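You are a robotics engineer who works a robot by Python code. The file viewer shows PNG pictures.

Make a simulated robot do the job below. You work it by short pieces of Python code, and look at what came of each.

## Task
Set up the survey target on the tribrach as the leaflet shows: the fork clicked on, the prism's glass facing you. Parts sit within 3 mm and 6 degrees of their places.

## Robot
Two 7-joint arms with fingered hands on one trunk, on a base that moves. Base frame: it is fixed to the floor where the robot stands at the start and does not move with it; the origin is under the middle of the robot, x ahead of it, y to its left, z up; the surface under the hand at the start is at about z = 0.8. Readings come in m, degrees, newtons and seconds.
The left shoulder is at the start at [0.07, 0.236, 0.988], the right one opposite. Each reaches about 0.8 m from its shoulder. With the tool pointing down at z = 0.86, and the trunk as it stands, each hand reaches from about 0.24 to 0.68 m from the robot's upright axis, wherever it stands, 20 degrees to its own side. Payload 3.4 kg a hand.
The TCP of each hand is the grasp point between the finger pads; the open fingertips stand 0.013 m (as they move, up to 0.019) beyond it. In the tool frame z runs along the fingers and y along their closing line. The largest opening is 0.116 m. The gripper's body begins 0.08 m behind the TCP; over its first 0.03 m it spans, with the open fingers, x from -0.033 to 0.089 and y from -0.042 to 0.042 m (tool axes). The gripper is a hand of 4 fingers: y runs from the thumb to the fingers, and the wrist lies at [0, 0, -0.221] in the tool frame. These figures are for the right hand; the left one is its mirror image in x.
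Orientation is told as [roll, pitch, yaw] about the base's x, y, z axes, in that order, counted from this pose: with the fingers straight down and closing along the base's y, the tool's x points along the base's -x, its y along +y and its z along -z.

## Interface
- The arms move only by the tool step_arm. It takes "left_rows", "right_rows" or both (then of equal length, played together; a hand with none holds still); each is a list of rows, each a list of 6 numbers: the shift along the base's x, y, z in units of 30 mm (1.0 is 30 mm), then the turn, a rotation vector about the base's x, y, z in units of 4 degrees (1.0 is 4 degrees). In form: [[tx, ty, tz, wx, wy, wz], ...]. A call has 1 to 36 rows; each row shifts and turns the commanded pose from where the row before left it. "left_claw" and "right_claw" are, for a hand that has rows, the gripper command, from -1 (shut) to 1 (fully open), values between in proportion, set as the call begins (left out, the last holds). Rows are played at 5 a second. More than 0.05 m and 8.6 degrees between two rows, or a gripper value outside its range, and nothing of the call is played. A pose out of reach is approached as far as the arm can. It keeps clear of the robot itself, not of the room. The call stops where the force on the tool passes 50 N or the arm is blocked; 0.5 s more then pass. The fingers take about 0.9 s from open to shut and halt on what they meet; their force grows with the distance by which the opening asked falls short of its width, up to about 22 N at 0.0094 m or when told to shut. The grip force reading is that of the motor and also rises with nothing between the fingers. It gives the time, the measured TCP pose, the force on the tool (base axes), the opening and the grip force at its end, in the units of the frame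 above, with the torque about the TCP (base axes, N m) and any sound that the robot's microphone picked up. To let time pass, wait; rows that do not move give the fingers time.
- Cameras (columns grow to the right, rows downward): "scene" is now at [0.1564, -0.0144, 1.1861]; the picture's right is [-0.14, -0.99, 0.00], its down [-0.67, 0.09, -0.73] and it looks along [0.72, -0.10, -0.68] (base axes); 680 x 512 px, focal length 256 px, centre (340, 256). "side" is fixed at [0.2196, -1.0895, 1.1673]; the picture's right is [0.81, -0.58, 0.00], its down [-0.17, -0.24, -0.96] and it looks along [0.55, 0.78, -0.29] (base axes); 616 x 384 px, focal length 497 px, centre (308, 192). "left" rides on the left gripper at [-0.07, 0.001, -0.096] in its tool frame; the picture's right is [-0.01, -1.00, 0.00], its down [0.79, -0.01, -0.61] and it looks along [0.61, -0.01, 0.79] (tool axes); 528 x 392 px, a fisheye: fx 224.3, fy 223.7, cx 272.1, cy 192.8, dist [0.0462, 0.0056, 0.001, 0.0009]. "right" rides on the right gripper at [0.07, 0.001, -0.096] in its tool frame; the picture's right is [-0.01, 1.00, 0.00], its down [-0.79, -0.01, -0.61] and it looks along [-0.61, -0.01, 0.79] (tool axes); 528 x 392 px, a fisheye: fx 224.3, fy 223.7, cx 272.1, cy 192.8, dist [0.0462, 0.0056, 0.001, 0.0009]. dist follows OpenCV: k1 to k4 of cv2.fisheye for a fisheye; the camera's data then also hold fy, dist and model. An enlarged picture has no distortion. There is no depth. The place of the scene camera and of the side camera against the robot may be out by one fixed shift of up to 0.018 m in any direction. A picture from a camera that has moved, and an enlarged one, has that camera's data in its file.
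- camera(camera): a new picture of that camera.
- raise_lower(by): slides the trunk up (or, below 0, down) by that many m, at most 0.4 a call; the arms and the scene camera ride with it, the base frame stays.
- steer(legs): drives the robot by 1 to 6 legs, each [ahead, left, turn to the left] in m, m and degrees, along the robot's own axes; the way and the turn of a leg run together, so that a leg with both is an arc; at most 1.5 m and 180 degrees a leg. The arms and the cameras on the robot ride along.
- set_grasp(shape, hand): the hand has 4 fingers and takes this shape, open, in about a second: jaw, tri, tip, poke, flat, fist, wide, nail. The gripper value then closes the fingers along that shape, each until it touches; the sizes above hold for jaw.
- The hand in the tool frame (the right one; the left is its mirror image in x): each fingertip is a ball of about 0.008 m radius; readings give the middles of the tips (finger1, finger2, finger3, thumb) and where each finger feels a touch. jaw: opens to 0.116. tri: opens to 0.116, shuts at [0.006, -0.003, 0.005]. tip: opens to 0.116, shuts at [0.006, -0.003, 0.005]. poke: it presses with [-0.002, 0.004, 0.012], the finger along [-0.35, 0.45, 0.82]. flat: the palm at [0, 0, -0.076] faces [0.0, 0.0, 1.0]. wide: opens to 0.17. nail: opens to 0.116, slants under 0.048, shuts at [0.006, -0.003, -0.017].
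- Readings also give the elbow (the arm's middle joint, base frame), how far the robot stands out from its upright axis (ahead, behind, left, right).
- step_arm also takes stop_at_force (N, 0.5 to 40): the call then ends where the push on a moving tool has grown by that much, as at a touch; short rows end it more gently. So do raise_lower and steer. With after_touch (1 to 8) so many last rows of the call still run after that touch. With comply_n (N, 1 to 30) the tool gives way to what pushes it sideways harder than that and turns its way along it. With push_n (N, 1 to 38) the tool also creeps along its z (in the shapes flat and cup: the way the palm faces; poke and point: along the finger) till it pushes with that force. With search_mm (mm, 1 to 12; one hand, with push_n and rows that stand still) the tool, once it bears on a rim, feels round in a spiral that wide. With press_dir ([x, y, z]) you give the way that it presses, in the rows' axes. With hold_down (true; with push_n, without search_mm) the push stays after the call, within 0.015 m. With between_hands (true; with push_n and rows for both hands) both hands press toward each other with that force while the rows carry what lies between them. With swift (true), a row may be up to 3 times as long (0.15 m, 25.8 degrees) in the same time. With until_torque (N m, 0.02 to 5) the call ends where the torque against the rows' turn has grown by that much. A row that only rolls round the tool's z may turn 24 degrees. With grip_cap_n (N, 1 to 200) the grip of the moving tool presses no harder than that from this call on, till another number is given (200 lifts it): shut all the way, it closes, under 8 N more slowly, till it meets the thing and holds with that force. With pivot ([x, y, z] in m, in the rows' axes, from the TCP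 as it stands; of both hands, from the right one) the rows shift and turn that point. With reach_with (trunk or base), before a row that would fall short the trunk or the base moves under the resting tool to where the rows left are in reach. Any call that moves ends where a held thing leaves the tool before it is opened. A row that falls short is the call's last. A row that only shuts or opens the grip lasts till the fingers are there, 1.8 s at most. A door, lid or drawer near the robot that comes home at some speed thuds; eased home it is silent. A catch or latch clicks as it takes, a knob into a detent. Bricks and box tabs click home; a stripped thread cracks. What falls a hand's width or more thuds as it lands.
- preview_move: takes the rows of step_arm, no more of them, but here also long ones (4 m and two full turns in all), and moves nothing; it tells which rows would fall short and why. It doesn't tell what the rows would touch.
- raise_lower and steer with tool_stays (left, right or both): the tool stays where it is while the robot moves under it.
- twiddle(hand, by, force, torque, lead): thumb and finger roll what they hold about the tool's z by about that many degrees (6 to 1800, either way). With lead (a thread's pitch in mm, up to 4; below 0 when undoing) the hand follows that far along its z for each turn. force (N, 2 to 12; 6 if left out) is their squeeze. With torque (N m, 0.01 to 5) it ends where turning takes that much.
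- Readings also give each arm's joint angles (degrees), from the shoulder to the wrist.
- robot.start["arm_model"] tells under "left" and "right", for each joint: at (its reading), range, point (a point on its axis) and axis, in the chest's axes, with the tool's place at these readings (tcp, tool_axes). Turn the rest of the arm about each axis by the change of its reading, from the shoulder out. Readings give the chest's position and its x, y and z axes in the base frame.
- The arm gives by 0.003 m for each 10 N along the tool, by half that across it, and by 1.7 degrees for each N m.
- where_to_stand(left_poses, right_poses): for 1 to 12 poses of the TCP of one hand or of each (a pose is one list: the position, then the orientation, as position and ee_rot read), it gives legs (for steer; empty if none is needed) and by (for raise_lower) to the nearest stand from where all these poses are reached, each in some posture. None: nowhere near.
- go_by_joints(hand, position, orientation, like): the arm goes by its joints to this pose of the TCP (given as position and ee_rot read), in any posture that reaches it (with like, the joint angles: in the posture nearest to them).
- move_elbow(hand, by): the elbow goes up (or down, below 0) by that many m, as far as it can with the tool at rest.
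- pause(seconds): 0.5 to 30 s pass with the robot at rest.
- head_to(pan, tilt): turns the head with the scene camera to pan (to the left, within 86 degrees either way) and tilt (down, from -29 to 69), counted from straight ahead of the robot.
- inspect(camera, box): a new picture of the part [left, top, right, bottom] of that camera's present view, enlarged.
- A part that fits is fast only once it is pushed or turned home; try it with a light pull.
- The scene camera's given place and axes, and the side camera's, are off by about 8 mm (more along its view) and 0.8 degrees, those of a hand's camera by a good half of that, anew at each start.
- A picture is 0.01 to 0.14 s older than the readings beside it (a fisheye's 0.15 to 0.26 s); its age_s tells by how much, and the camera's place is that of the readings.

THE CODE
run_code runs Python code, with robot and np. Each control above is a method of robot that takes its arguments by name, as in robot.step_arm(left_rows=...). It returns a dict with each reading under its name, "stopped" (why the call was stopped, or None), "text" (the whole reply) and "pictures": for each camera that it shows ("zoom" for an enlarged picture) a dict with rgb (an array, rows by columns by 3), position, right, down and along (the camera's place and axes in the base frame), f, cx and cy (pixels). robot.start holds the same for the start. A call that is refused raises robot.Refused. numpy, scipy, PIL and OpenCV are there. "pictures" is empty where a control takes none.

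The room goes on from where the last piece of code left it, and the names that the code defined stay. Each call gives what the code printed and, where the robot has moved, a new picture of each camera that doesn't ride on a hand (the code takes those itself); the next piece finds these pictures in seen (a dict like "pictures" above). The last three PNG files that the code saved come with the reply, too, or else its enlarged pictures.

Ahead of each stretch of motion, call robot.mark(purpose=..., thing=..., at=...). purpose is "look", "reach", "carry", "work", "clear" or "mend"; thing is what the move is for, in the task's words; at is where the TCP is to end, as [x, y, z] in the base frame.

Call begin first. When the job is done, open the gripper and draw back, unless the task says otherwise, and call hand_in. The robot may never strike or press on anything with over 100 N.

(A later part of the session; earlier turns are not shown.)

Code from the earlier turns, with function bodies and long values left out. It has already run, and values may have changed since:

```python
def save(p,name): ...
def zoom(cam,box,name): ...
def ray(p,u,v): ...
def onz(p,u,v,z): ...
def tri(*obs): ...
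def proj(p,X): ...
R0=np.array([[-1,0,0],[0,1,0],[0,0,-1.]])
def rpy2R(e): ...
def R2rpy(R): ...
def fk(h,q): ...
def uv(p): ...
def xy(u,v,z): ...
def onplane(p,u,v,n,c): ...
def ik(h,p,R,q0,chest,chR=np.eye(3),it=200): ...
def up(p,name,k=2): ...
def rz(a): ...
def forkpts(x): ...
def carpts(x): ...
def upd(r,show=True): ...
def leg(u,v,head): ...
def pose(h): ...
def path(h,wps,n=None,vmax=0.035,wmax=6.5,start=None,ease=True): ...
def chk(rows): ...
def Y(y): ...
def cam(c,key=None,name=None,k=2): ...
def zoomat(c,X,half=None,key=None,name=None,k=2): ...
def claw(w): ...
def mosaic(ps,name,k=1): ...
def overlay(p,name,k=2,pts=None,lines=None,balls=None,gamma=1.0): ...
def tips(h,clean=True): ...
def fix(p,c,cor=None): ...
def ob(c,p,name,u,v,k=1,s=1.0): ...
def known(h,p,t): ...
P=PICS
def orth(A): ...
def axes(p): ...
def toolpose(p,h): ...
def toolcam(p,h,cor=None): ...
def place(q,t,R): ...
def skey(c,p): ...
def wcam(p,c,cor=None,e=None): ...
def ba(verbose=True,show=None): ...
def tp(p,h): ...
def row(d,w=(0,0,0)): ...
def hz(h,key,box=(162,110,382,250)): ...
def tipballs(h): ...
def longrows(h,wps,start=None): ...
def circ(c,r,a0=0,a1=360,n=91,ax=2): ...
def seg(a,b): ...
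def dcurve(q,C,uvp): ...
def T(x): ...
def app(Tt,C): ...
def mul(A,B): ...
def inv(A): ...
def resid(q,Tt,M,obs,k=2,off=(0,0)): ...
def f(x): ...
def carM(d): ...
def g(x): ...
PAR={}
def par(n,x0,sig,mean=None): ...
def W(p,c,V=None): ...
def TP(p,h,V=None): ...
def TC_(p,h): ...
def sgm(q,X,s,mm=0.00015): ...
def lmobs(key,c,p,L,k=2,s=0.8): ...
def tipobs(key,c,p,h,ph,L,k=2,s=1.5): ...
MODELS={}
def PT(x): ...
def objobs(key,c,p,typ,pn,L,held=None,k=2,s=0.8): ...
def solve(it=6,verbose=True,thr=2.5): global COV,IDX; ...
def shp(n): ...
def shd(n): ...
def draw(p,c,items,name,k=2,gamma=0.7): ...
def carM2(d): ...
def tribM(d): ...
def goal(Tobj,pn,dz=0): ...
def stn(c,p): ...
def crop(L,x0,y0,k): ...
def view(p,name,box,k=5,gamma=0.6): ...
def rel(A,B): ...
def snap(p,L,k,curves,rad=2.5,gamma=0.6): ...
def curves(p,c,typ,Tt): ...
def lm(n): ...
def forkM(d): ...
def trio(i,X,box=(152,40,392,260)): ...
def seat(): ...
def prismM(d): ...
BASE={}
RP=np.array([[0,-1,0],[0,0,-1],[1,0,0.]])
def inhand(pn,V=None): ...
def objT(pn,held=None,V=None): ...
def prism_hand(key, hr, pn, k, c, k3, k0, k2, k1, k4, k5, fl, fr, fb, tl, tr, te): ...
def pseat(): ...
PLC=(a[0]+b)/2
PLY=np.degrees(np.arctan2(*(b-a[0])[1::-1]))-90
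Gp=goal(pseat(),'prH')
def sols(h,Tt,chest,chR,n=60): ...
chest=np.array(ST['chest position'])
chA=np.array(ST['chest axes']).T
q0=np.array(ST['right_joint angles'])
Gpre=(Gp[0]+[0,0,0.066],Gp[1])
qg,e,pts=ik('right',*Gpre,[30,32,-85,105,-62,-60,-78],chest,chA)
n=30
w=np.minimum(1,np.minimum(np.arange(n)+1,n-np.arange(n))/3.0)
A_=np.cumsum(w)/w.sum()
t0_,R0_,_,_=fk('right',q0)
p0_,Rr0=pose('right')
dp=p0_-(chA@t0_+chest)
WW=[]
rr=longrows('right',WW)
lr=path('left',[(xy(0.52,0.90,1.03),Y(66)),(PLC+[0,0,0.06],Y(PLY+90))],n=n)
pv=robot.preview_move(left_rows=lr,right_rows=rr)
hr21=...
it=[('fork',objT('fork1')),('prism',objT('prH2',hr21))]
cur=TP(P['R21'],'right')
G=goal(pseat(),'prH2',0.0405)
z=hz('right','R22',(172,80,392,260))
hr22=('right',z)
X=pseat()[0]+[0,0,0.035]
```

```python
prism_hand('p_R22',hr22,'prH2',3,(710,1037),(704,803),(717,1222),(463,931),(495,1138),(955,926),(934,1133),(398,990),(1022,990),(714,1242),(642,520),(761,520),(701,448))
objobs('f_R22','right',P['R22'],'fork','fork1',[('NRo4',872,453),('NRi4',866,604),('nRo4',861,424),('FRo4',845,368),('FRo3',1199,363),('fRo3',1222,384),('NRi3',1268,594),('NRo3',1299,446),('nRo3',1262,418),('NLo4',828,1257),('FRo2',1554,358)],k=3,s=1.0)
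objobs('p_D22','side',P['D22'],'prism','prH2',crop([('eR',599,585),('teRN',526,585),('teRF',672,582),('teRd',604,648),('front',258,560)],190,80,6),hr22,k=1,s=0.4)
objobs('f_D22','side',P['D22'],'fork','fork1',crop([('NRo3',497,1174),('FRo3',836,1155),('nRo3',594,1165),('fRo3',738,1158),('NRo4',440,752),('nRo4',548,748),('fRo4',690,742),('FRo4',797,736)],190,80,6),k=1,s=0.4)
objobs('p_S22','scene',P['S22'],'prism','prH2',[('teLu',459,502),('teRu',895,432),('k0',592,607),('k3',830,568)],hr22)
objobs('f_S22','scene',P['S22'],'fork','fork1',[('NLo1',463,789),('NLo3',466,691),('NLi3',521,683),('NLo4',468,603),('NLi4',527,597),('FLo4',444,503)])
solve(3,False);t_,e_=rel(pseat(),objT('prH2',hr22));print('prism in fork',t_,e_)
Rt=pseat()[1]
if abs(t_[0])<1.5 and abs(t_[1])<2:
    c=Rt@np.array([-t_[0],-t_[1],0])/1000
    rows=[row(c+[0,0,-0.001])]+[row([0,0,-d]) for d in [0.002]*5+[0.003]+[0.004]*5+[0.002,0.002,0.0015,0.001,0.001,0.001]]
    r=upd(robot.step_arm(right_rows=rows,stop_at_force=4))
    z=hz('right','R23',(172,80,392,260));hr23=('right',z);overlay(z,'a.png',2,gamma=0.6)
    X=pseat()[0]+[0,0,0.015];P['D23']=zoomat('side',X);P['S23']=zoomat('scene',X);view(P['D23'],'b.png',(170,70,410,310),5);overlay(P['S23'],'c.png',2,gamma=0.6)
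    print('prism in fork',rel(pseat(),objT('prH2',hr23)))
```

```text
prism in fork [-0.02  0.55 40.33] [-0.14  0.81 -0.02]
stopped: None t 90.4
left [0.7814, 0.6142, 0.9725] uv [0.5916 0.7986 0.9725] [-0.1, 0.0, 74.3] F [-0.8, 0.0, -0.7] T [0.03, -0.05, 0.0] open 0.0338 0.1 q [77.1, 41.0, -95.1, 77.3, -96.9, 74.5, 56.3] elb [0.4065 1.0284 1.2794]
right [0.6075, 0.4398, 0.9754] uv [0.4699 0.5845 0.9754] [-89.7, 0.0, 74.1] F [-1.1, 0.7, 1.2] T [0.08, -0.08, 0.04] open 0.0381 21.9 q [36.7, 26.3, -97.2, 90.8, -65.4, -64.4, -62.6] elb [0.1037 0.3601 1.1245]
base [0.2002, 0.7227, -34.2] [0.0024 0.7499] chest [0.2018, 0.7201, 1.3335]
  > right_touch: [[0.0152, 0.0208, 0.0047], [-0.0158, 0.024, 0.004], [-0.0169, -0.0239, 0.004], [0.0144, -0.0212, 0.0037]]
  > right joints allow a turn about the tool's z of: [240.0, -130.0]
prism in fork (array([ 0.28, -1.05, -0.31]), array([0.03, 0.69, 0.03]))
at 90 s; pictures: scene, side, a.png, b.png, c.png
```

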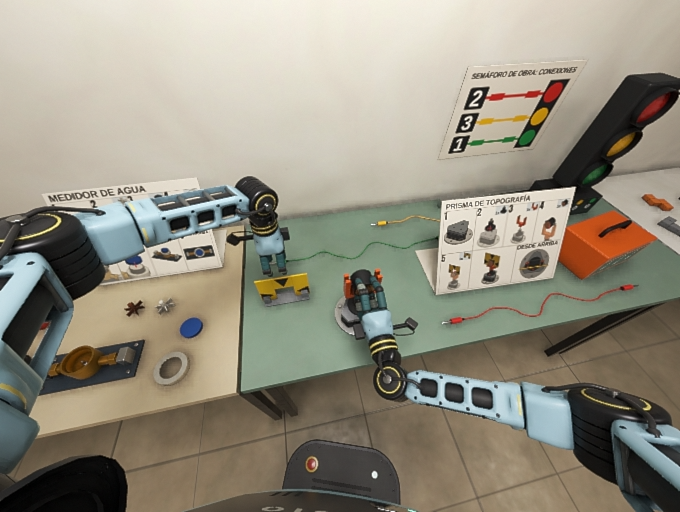

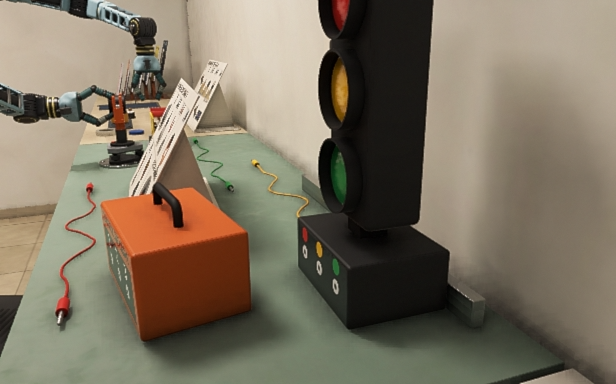

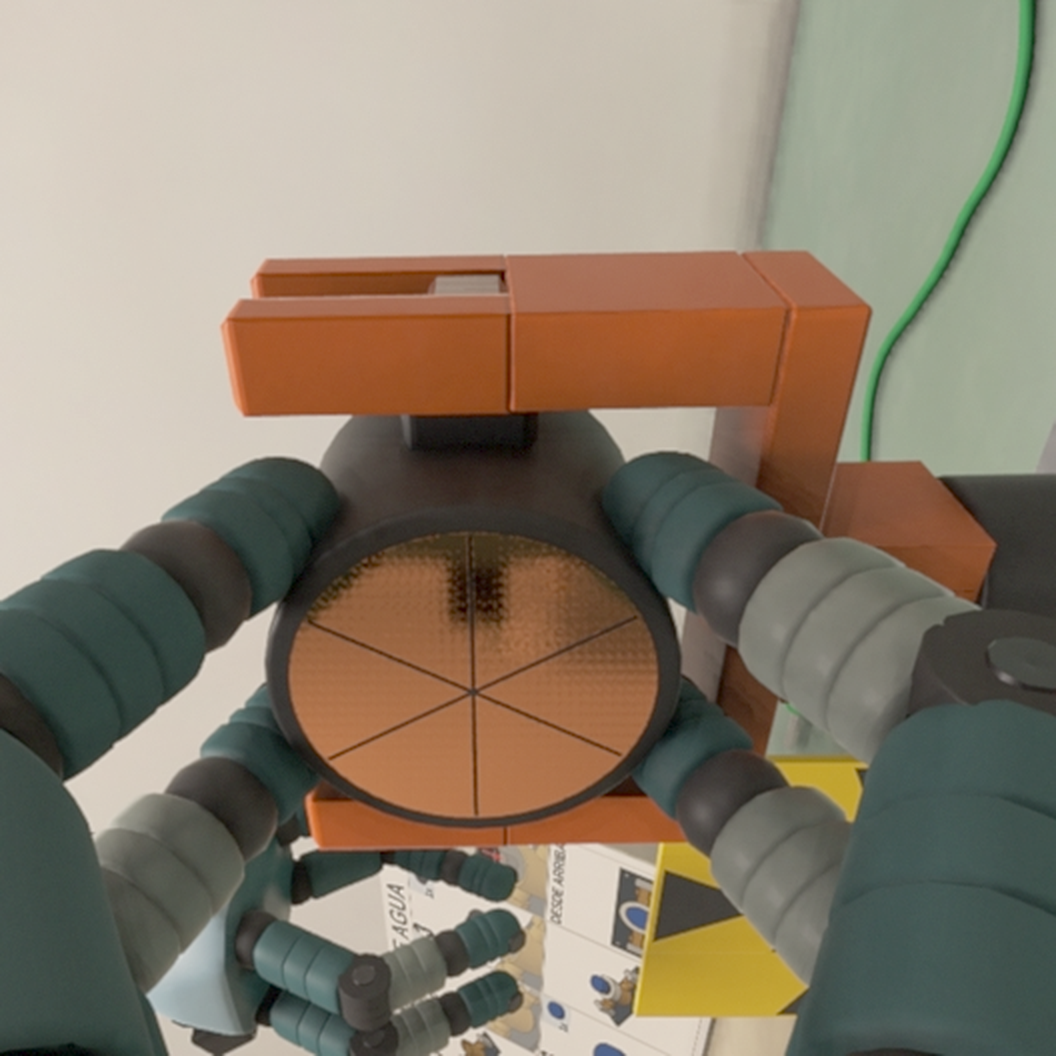

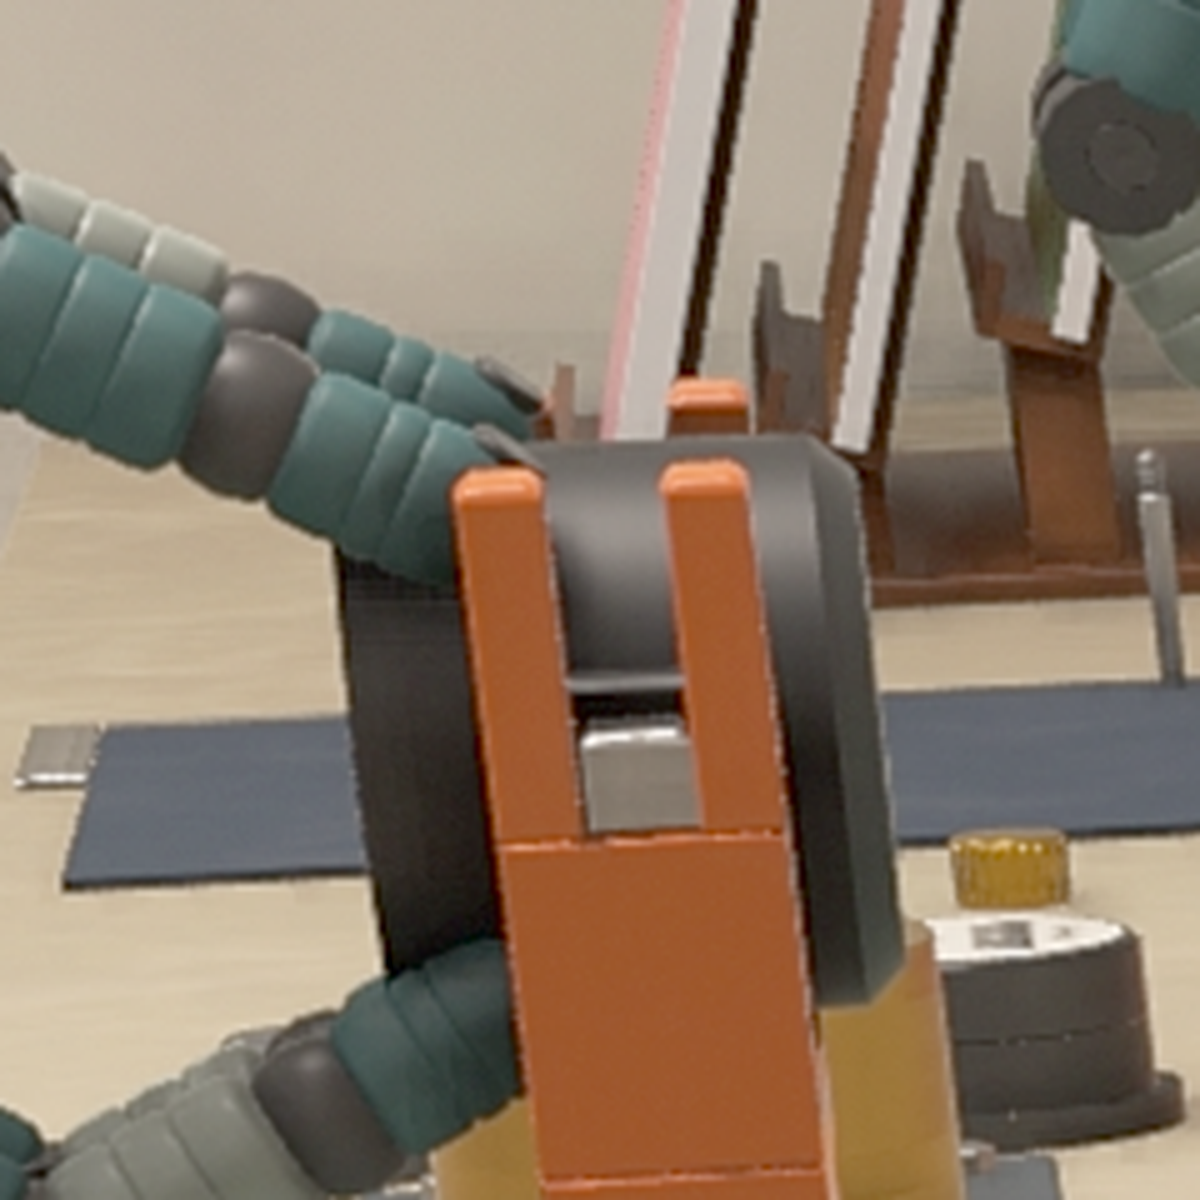

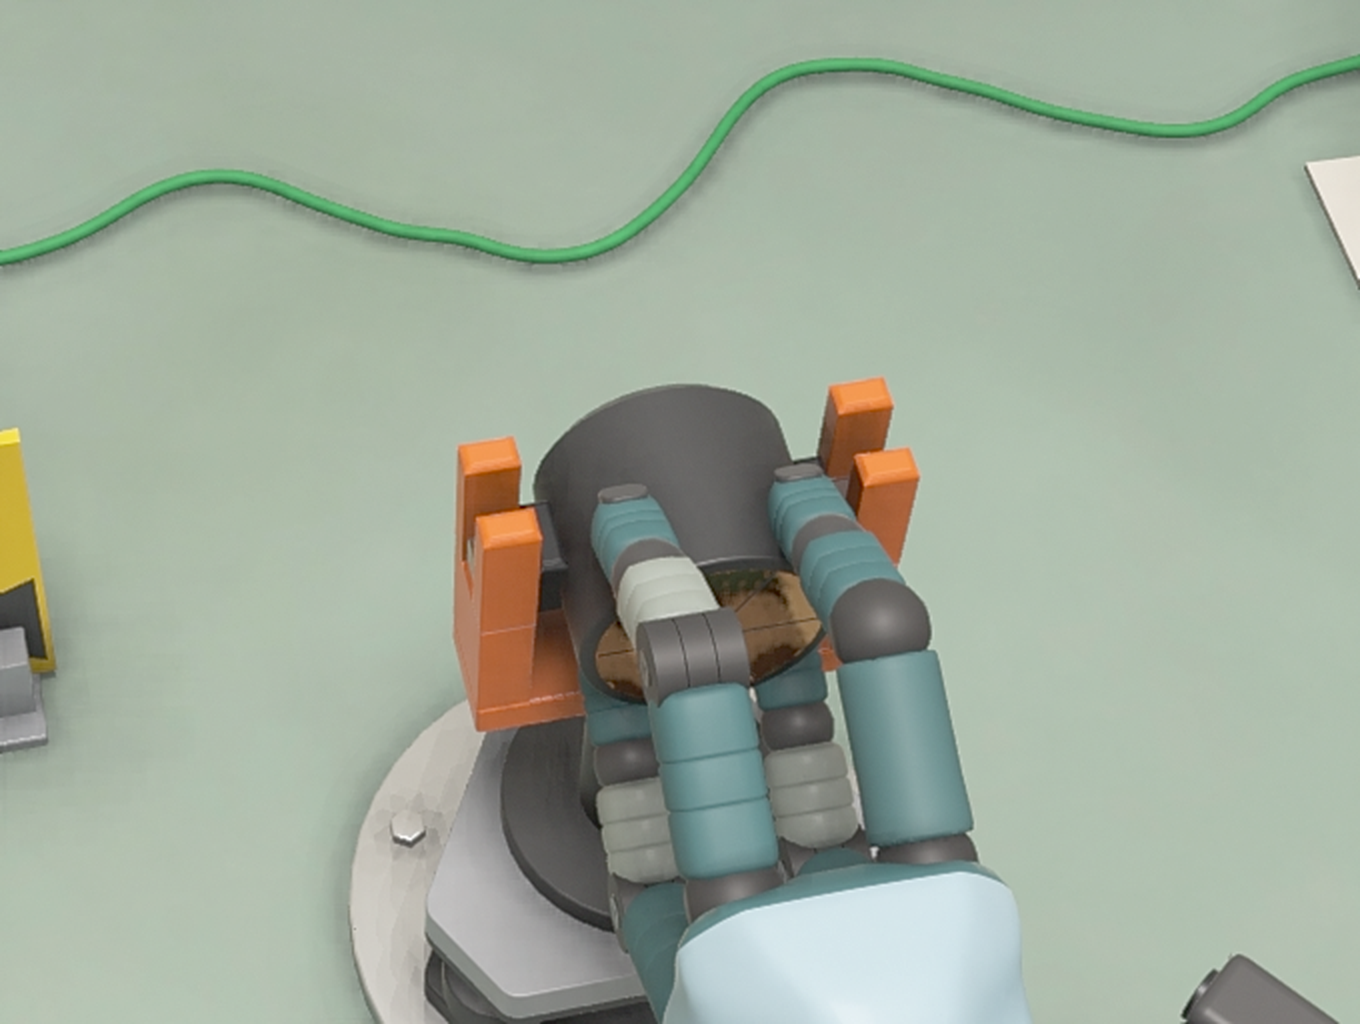

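```python
pr,Rr=pose('right');ax=Rr[:,2]*[1,1,0];ax/=np.linalg.norm(ax)
end=xy(0.37,0.50,0.985)
robot.mark(purpose='clear',thing='prism',at=end.tolist())
rows=[row([0,0,0.0]),row([0,0,0.0012]),row([0,0,0.001]),[0]*6,row(-0.0015*ax),row(-0.002*ax+[0,0,-0.0005]),row(-0.003*ax+[0,0,-0.001]),row(-0.005*ax+[0,0,-0.0005]),row(-0.009*ax),row(-0.013*ax)]
p1=pr+np.array(rows)[:,:3].sum(0)*0.03
rows+=path('right',[(p1-0.03*ax,Rr),(end,Rr)],n=7,start=(p1,Rr),ease=False);chk(rows)
print(robot.preview_move(right_rows=rows)['text'].split('\n')[0])
r=upd(robot.step_arm(right_rows=rows,right_claw=claw(0.0505)))
X=pseat()[0];P['D24']=zoomat('side',X+[0,0,-0.04]);P['S24']=zoomat('scene',X+[0,0,-0.03]);P['R24']=zoomat('right',X+[0,0,-0.02],half=60)
it=[('fork',objT('fork1')),('prism',pseat()),('car',objT('car1'))]
draw(P['D24'],'side',it,'a.png');overlay(P['S24'],'b.png',2,gamma=0.7);overlay(P['R24'],'c.png',2,gamma=0.7)
```

```text
17 rows; max step 0.026265859542019515 0.0
every row is in reach
stopped: None t 95.1
left [0.7795, 0.6122, 0.9738] uv [0.5903 0.7962 0.9738] [-0.1, 0.0, 74.3] F [0.1, 0.5, -0.6] T [0.02, -0.04, 0.0] open 0.0338 0.0 q [76.9, 40.9, -95.2, 77.1, -97.0, 74.3, 56.3] elb [0.4058 1.0252 1.2807]
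right [0.488, 0.385, 0.9825] uv [0.3691 0.5001 0.9825] [-89.7, 0.1, 74.2] F [0.0, -0.6, 0.9] T [-0.01, -0.01, 0.01] open 0.0507 0.1 q [34.7, 49.5, -104.1, 108.9, -75.3, -69.3, -55.7] elb [0.0281 0.2899 1.1706]
base [0.2002, 0.7227, -34.2] [0.0024 0.7499] chest [0.2026, 0.721, 1.3347]
  > right joints allow a turn about the tool's z of: [230.0, -120.0]
at 95 s; pictures: scene, side, a.png, b.png, c.png
```

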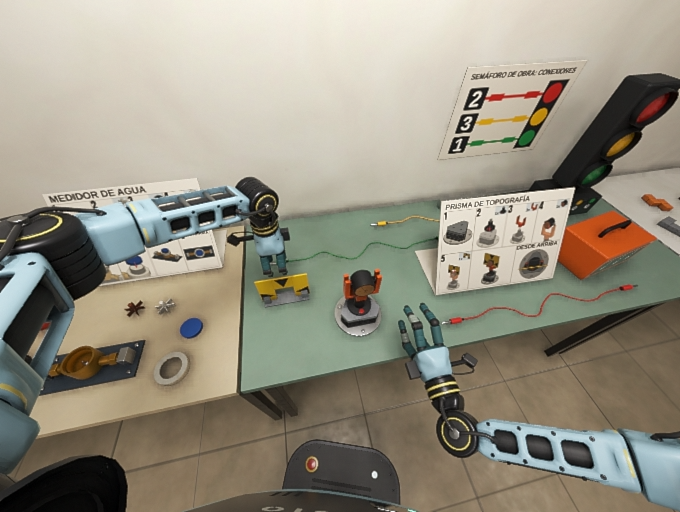

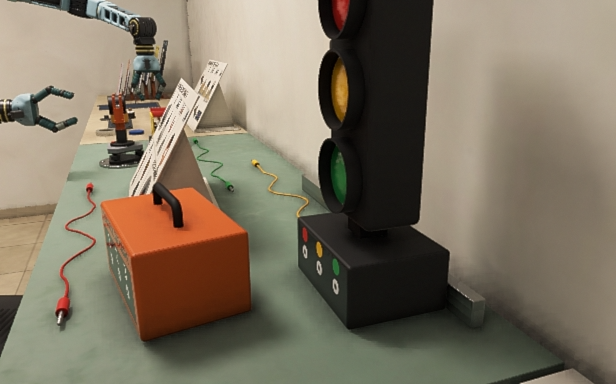

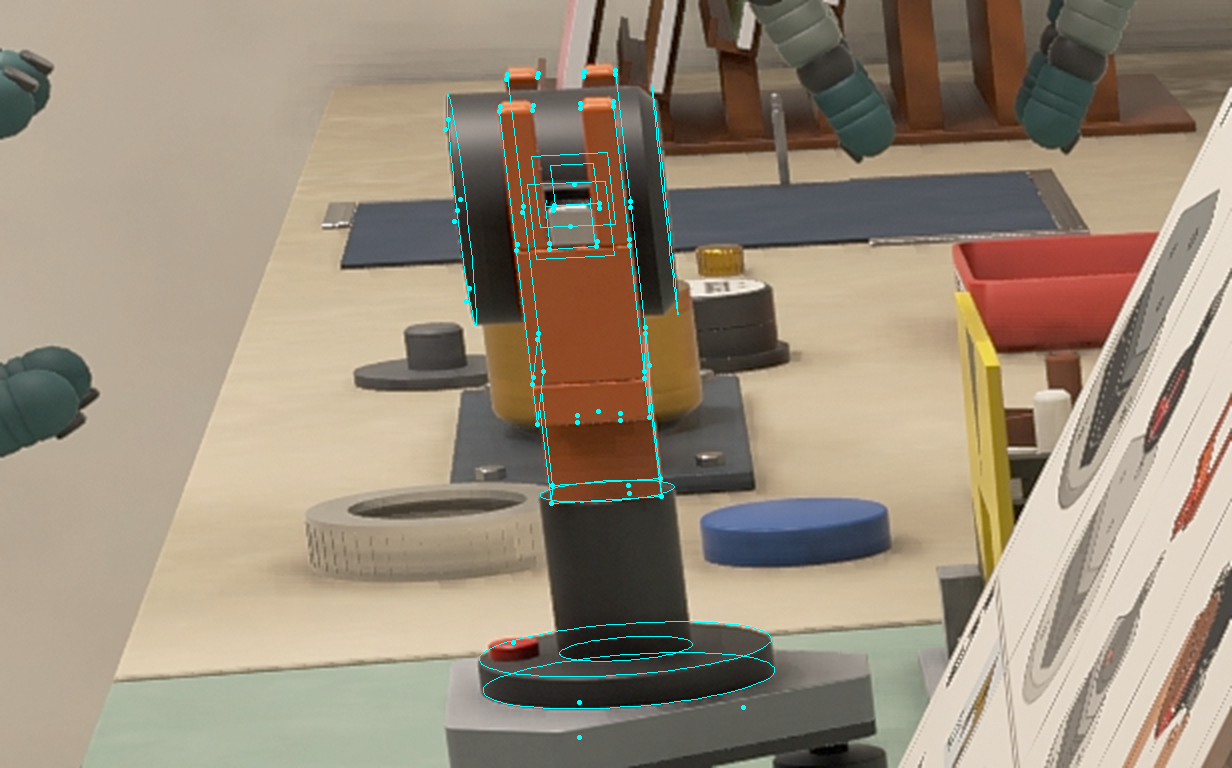

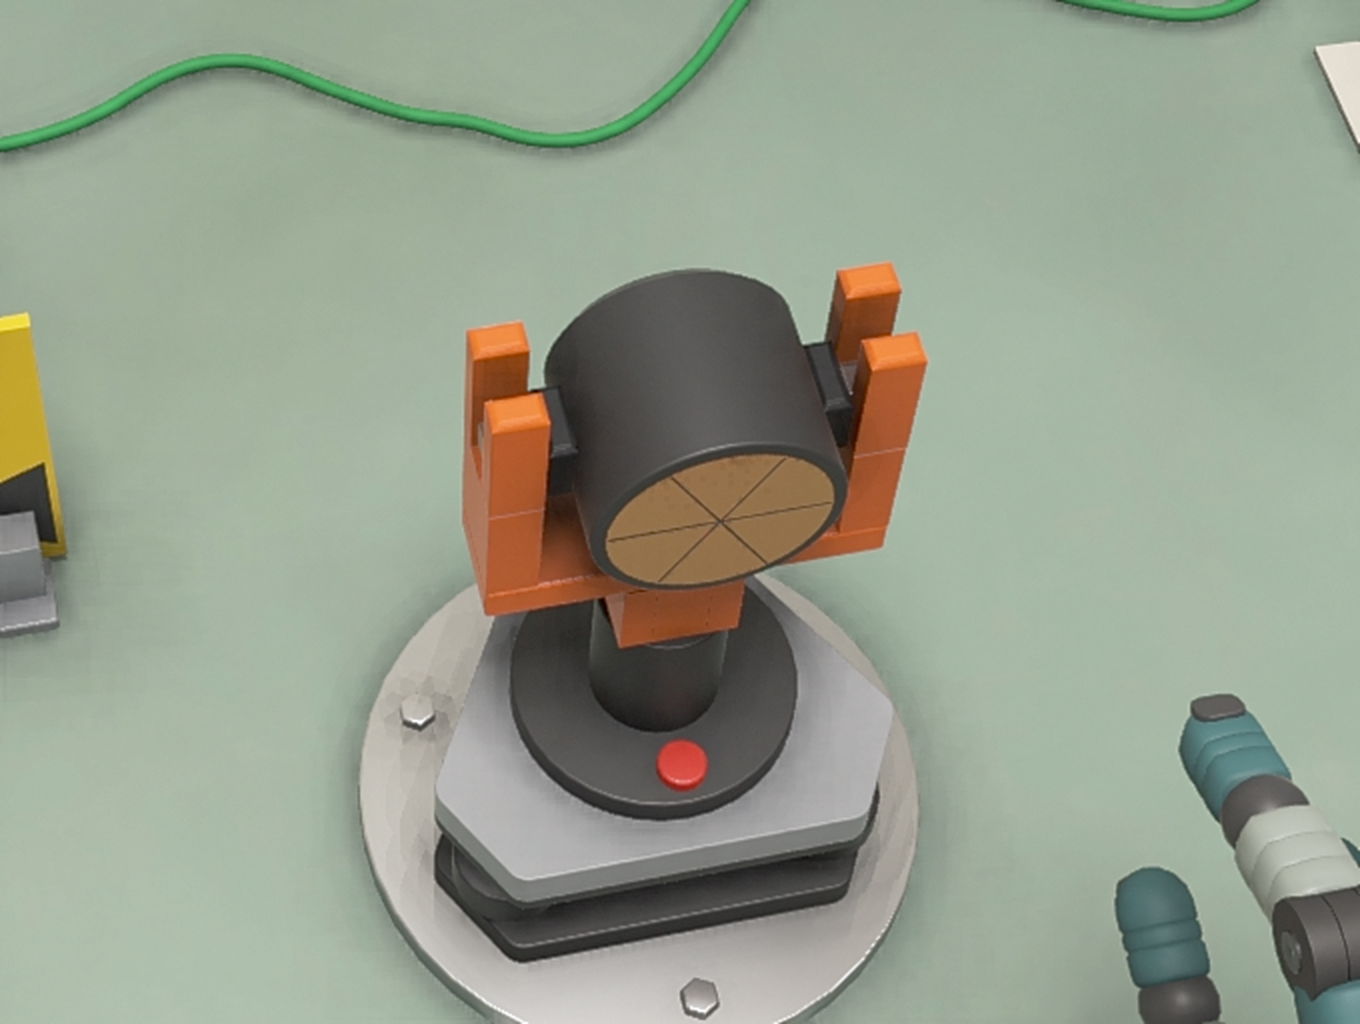

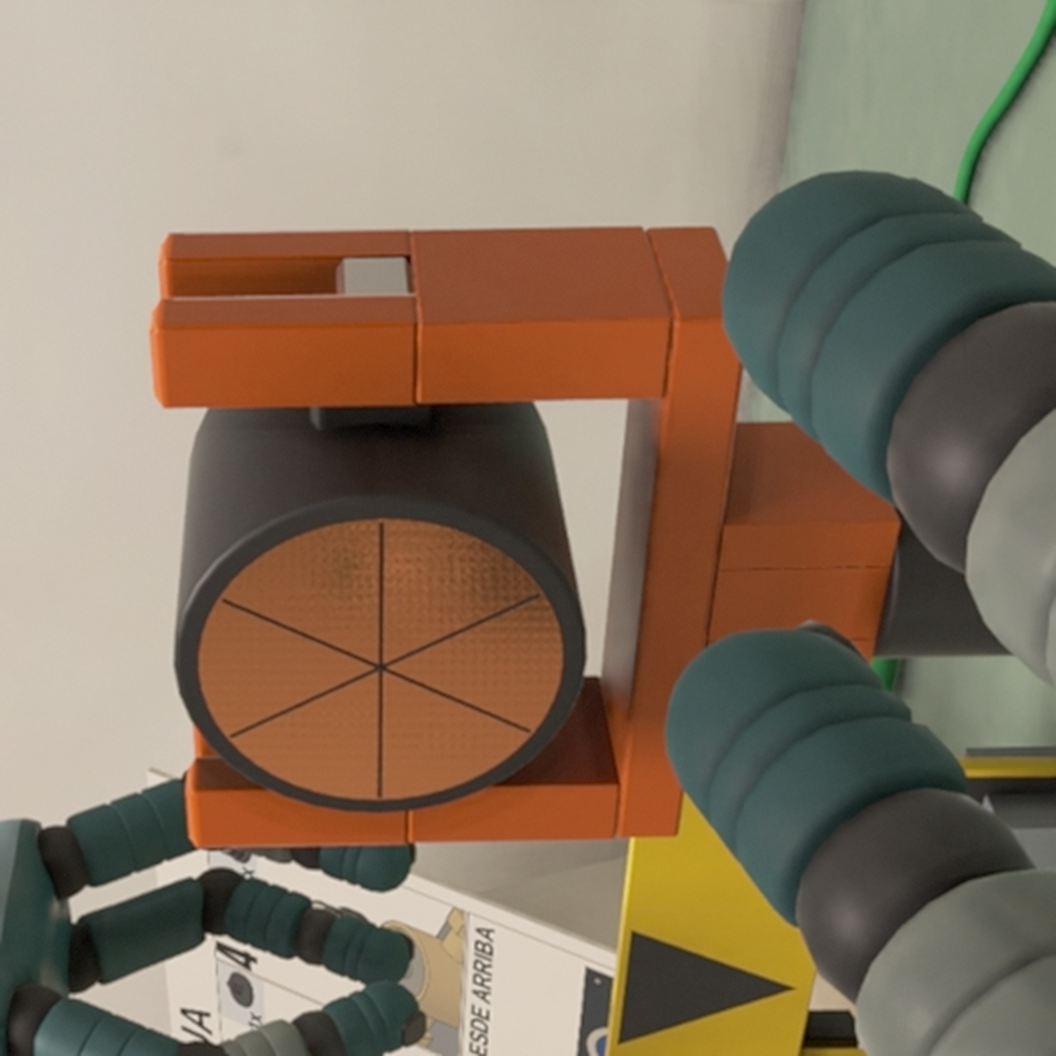

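```python
def plateM(d):
    Wp,H,t,Nw,Nz,Yi,Yo,Hz,Xb,Xf,Hb=d;M={}
    for a,x in(('N',-t),('F',t)):
        for b,y in(('L',1),('R',-1)):
            M['T'+a+b]=[[x,y*Wp,0]];M['B'+a+b]=[[x,y*Wp,-H]];M['n'+a+b]=[[x,y*Nw,-Nz]];M['m'+a+b]=[[x,y*Nw,-H]];M['s'+a+b]=[[x,y*Nw,0]]
            M['e'+a+b]=seg([x,y*Wp,0],[x,y*Wp,-H]);M['en'+a+b]=seg([x,y*Nw,-Nz],[x,y*Nw,-H])
        M['top'+a]=seg([x,Wp,0],[x,-Wp,0]);M['nt'+a]=seg([x,Nw,-Nz],[x,-Nw,-Nz])
    for b,y in(('L',1),('R',-1)):
        for c,yy in(('i',Yi),('o',Yo)):
            M['h'+b+c+'0']=[[t,y*yy,-Hz]];M['h'+b+c+'1']=[[Xb,y*yy,-Hz]];M['h'+b+c+'2']=[[Xb,y*yy,-Hb]];M['h'+b+c+'3']=[[Xf,y*yy,-Hb]]
            M['he'+b+c]=seg([Xb,y*yy,-Hz],[Xb,y*yy,-Hb]);M['hf'+b+c]=seg([Xf,y*yy,-Hz],[Xf,y*yy,-Hb])
    return {k:np.array(v,float) for k,v in M.items()}
MODELS['plate']=plateM;par('dim_plate',[0.075,0.108,0.002,0.029,0.045,0.035,0.045,0.04,0.02,0.01,0.06],[.005,.01,.001,.005,.01,.005,.005,.02,.005,.005,.02])
par('pl0',np.r_[PLC,0,0,np.radians(PLY)],[1,1,1,0.03,0.01,1])
objobs('pl_S20','scene',P['S20p'],'plate','pl0',[('TNL',321,454),('TFL',320,440),('TNR',952,352),('TFR',951,338),('nNL',560,535),('nNR',789,496),('mNL',598,648),('mNR',820,610),('BNR',989,585)])
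objobs('pl_L21','left',P['L21'],'plate','pl0',[('TNL',760,196),('TFL',801,196),('TNR',774,1300),('TFR',797,1300),('sNL',769,683),('sFL',798,683),('sNR',772,1078),('sFR',796,1078),('hLo1',917,485),('hLi1',914,561),('hLo3',843,468),('hLo2',905,466),('hRi1',888,968),('hRo1',886,1025),('hRi3',834,927),('hRi2',878,926)],k=3)
objobs('pl_S3','scene',P['S3plate'],'plate','pl0',[('TNR',757,609),('TFR',768,602),('TNL',472,310),('TFL',481,303),('nNL',589,520),('nNR',694,631),('hRo1',788,617),('hRo2',801,672),('BFR',821,843)])
objobs('pl_D','side',P['D10t'],'plate','pl0',[('TNR',957,178),('TFR',976,176),('TNL',932,103),('TFL',945,101)])
# the fork as it now stands
par('fork2',PAR['fork1'],[1,1,1,0.01,0.01,1])
objobs('f_S24','scene',P['S24'],'fork','fork2',[('NLo1',485,616),('NRo1',883,546),('NLo3',490,520),('NLi3',544,512),('NRi3',854,456),('NRo3',905,449),('NLo4',492,432),('NRo4',926,362),('NRi4',869,372),('FLo4',467,332),('FRo4',891,264),('sNL',619,647),('sNR',737,627)])
objobs('t_S24','scene',P['S24'],'trib','trib',[('eN',600,868),('eN',800,827),('eL',478,839),('eR',879,763),('eFL',461,718),('eFR',842,655)])
objobs('f_R24','right',P['R24'],'fork','fork2',[('NRo4',164,328),('NRi4',169,407),('FRo4',170,234),('FRo3',409,231),('NRo3',419,322),('NRi3',416,403),('FRo2',645,227),('NRo2',673,319),('NRi2',664,398),('FRo1',716,227),('NLo4',199,846),('NLo3',408,842),('NLo2',617,838),('NLo1',677,835),('NLi2',618,783),('sNR',897,519)],s=1.0)
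objobs('f_D24','side',P['D24'],'fork','fork2',[('NRo3',517,251),('FRo3',630,246),('NRo1',537,424),('FRo1',649,419),('NRo4',498,110),('FRo4',613,106),('sNR',551,503),('sFR',661,498)],s=0.6)
z=hz('left','L25',(162,20,382,260))
solve(5);shp('pl0');shd('dim_plate');shp('fork2')
draw(P['L21'],'left',[('plate',objT('pl0'))],'a.png');draw(P['S3plate'],'scene',[('plate',objT('pl0'))],'b.png');draw(P['L1trib'],'left',[('plate',objT('pl0'))],'c.png',3)
```

```text
res lm_140022721792640 [0.1 2.6]
  res car_L2 [ 0.6 -0.  -0.1  0.6  0.6 -0.8  0.1 -0.3 -0.  -0.8 -1.4 -1.1  0.  -1.2
  0.2 -0.4  1.8  3.4 -1.1  0.1 -0.1  0.2]
  res f_S1 [ 0.8 -0.7  1.2 -0.  -0.1 -0.7 -1.1 -0.4 -2.5  0.5  1.2  2.   1.8 -0.5
  2.  -0.5  0.4  0.4 -0.7  0.6]
  res t_L13 [-0.9  0.6 -0.1  0.  -0.4 -3.2  0.9  0.5]
  res p_S21 [-0.1 -2.4  3.2 -0.8  0.3 -0.9  0.2  0.2  0.3 -1.9]
  res pl_L21 [ 0.7  0.  -0.3  0.1 -0.1 -0.3 -0.7 -0.4 -0.7  0.1 -0.   0.1 -0.3  0.3
  0.1  0.2  0.2  0.1 -0.3  0.2  0.4 -0.5 -0.4  0.2  0.4  3.8  0.1 -0.2
 -0.5 -0.6  0.9 -0.3]
  res pl_D [ 3.2 -1.4  0.5 -0.6 -0.   0.2  0.3  1. ]
scene [-2.1 -1.4 -0.3] [-0.42  0.61  0.31]
side [ 6.8  5.7 12.1] [-0.08 -0.15  0.35]
left [ 0.6 -0.5  6. ] [-0.14 -0.16  0.16]
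right [ 0.3 -2.8 -9.4] [ 0.01 -0.21  0.31]
pl0 [0.7799 0.6135 0.9101] [  0.06   0.54 -15.43] +- [0.37 0.39 0.5 ] [0.11 0.23 0.09]
dim_plate [ 74.9 105.4   1.9  28.8  49.9  34.9  44.9  45.4  20.   10.3  68.6]
fork2 [0.6262 0.437  0.9045] [ -0.02  -0.12 -15.77] +- [0.31 0.39 0.39] [0.12 0.12 0.17]
at 95 s; pictures: a.png, b.png, c.png
```

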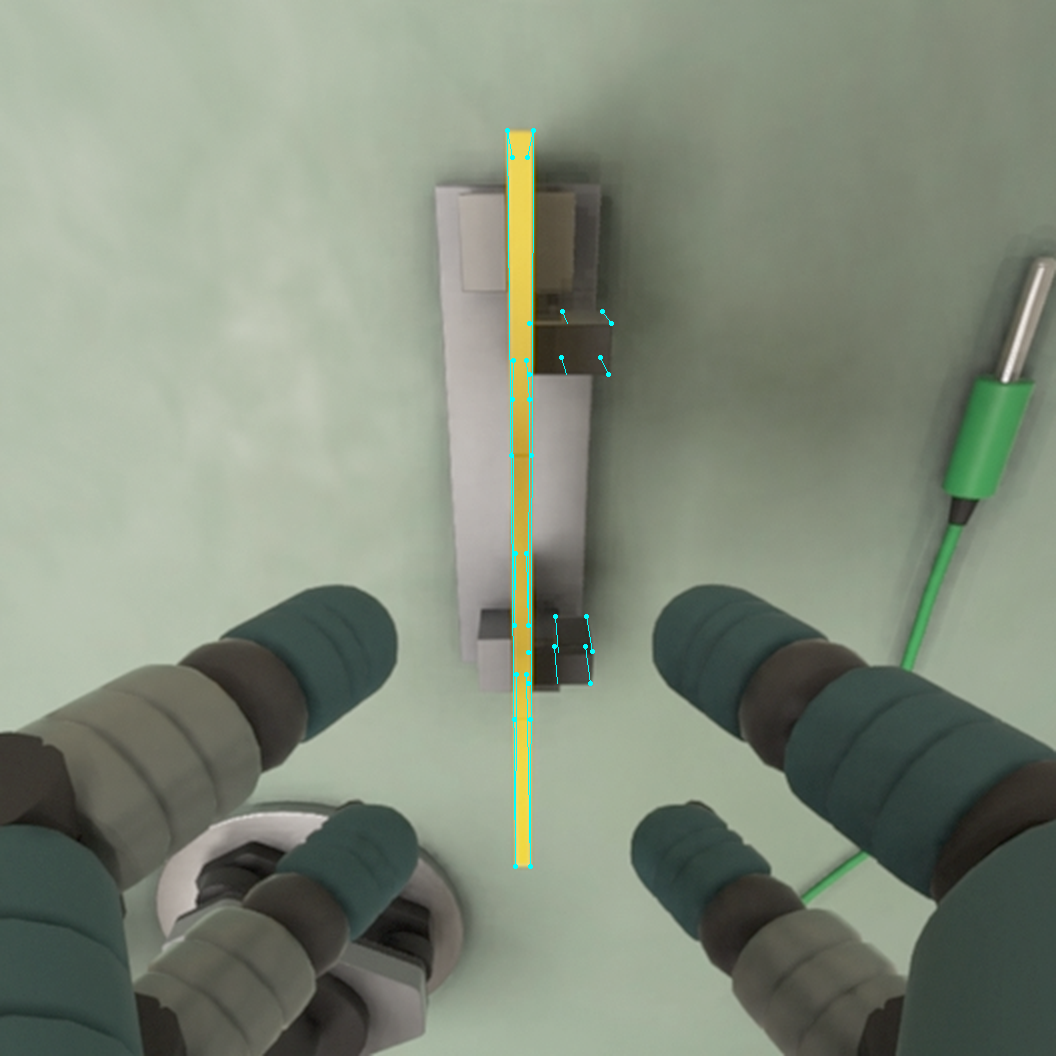

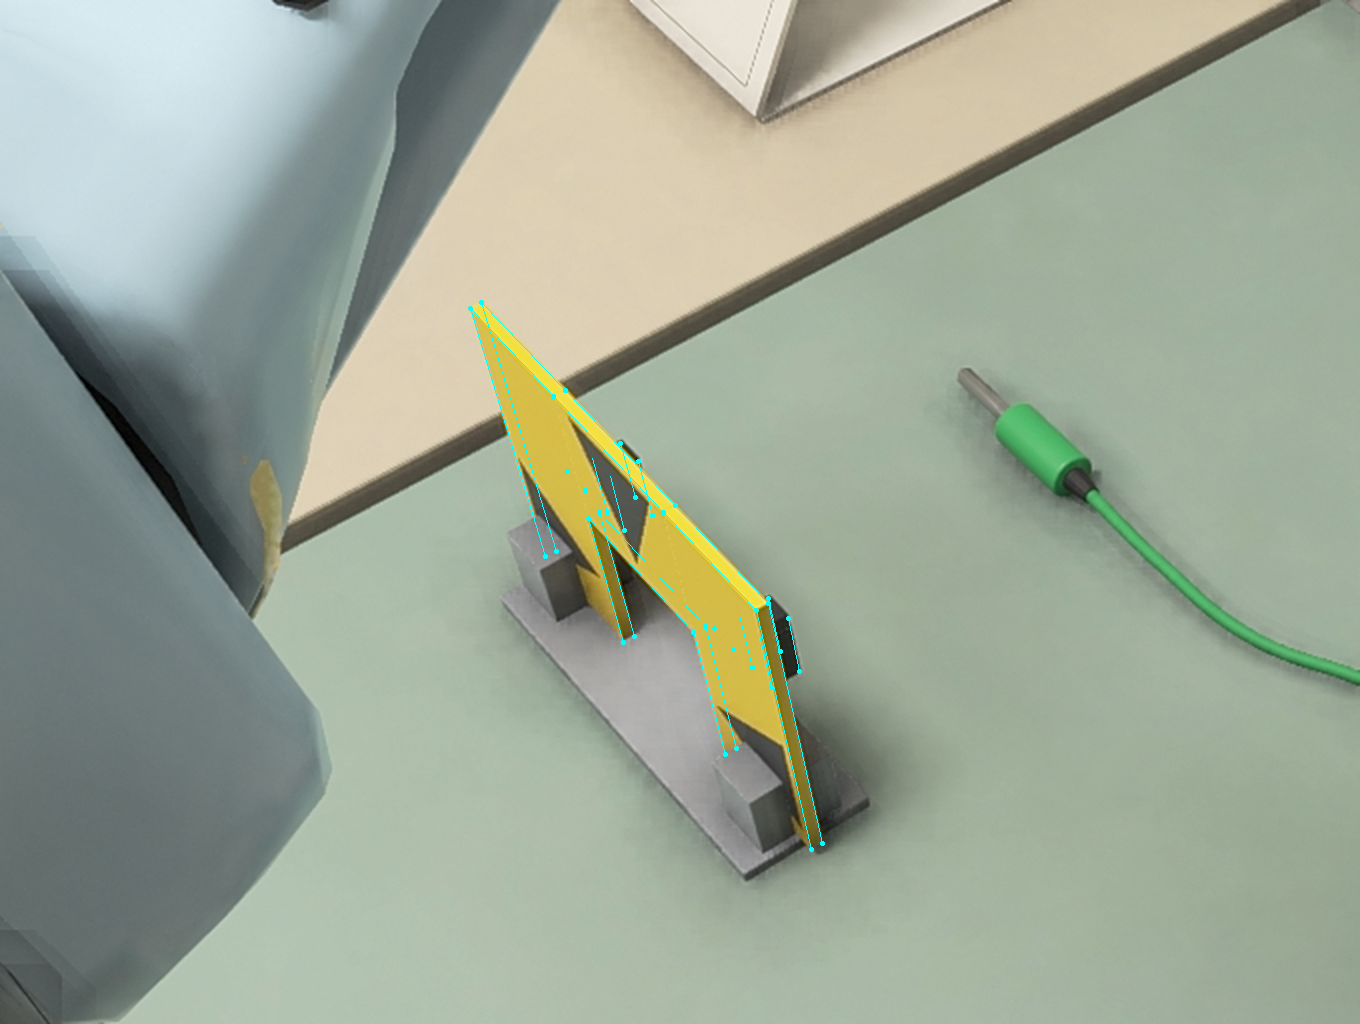

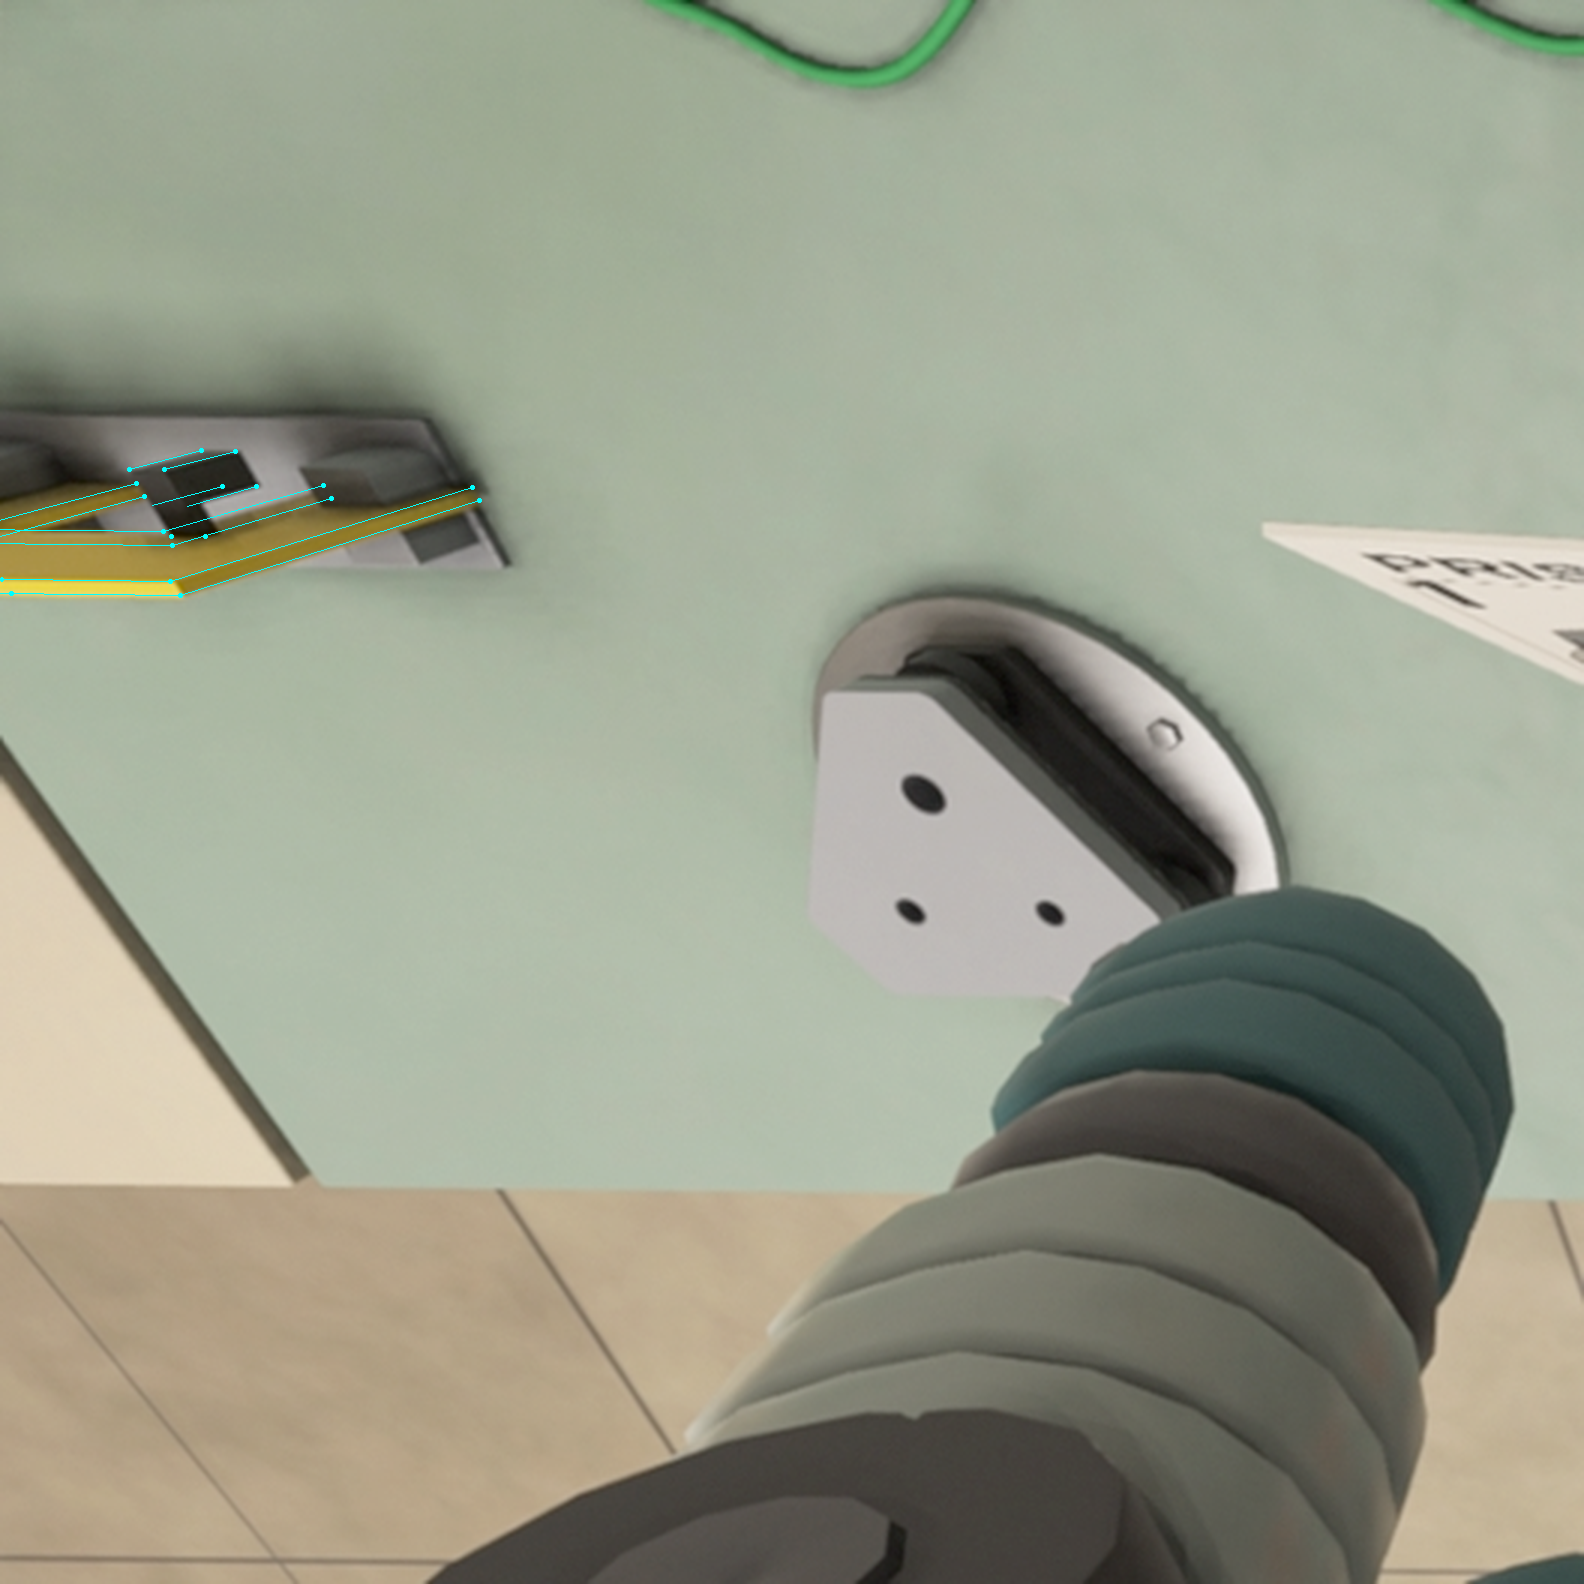

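```python
objobs('pl_L25','left',P['L25'],'plate','pl0',[],k=3) if False else None
cur=TP(P['L21'],'left');print(cur[0],TP(P['L25'],'left')[0]);overlay(P['L25'],'c.png',3,gamma=0.6)
cur=((cur[0]+TP(P['L25'],'left')[0])/2,cur[1])
Tp=objT('pl0');gP=app(Tp,[0,0,-0.024])[0];RPl=rz(np.degrees(PAR['pl0'][5])+90)@R0
robot.mark(purpose='reach',thing='target plate',at=gP.tolist())
lr=path('left',[(gP+[0,0,0.05],RPl),(gP,RPl)],n=7,start=cur)
r=upd(robot.step_arm(left_rows=lr))
z=hz('left','L26',(162,20,382,260));cur=TP(z,'left');draw(z,'left',[('plate',objT('pl0'))],'a.png',3)
print('plate in tool',rel((cur[0],cur[1]@R0),objT('pl0')))
P['S26']=zoomat('scene',gP+[0,0,-0.02]);overlay(P['S26'],'b.png',2,gamma=0.7)
```

```text
[0.7809 0.6139 0.9734] [0.7796 0.6132 0.974 ]
stopped: None t 96.9
left [0.7792, 0.6139, 0.8852] uv [0.5896 0.7978 0.8852] [0.1, 0.1, 74.7] F [0.0, -0.8, -0.1] T [0.05, 0.02, 0.01] open 0.0338 0.2 q [67.9, 33.9, -96.8, 64.2, -99.1, 65.0, 52.6] elb [0.3985 0.9978 1.2414]
right [0.4879, 0.3849, 0.9828] uv [0.369  0.5    0.9828] [-89.6, 0.3, 74.1] F [0.1, 0.8, -0.4] T [0.0, 0.04, -0.04] open 0.0507 0.1 q [34.6, 49.5, -104.1, 109.0, -75.2, -69.4, -55.8] elb [0.0281 0.2899 1.1706]
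base [0.2002, 0.7227, -34.2] [0.0024 0.7499] chest [0.2027, 0.721, 1.3347]
  > left joints allow a turn about the tool's z of: [220.0, -120.0]
plate in tool (array([-0.27, -0.69, 24.74]), array([  0.09,   0.43, -90.19]))
at 97 s; pictures: scene, side, c.png, a.png, b.png
```

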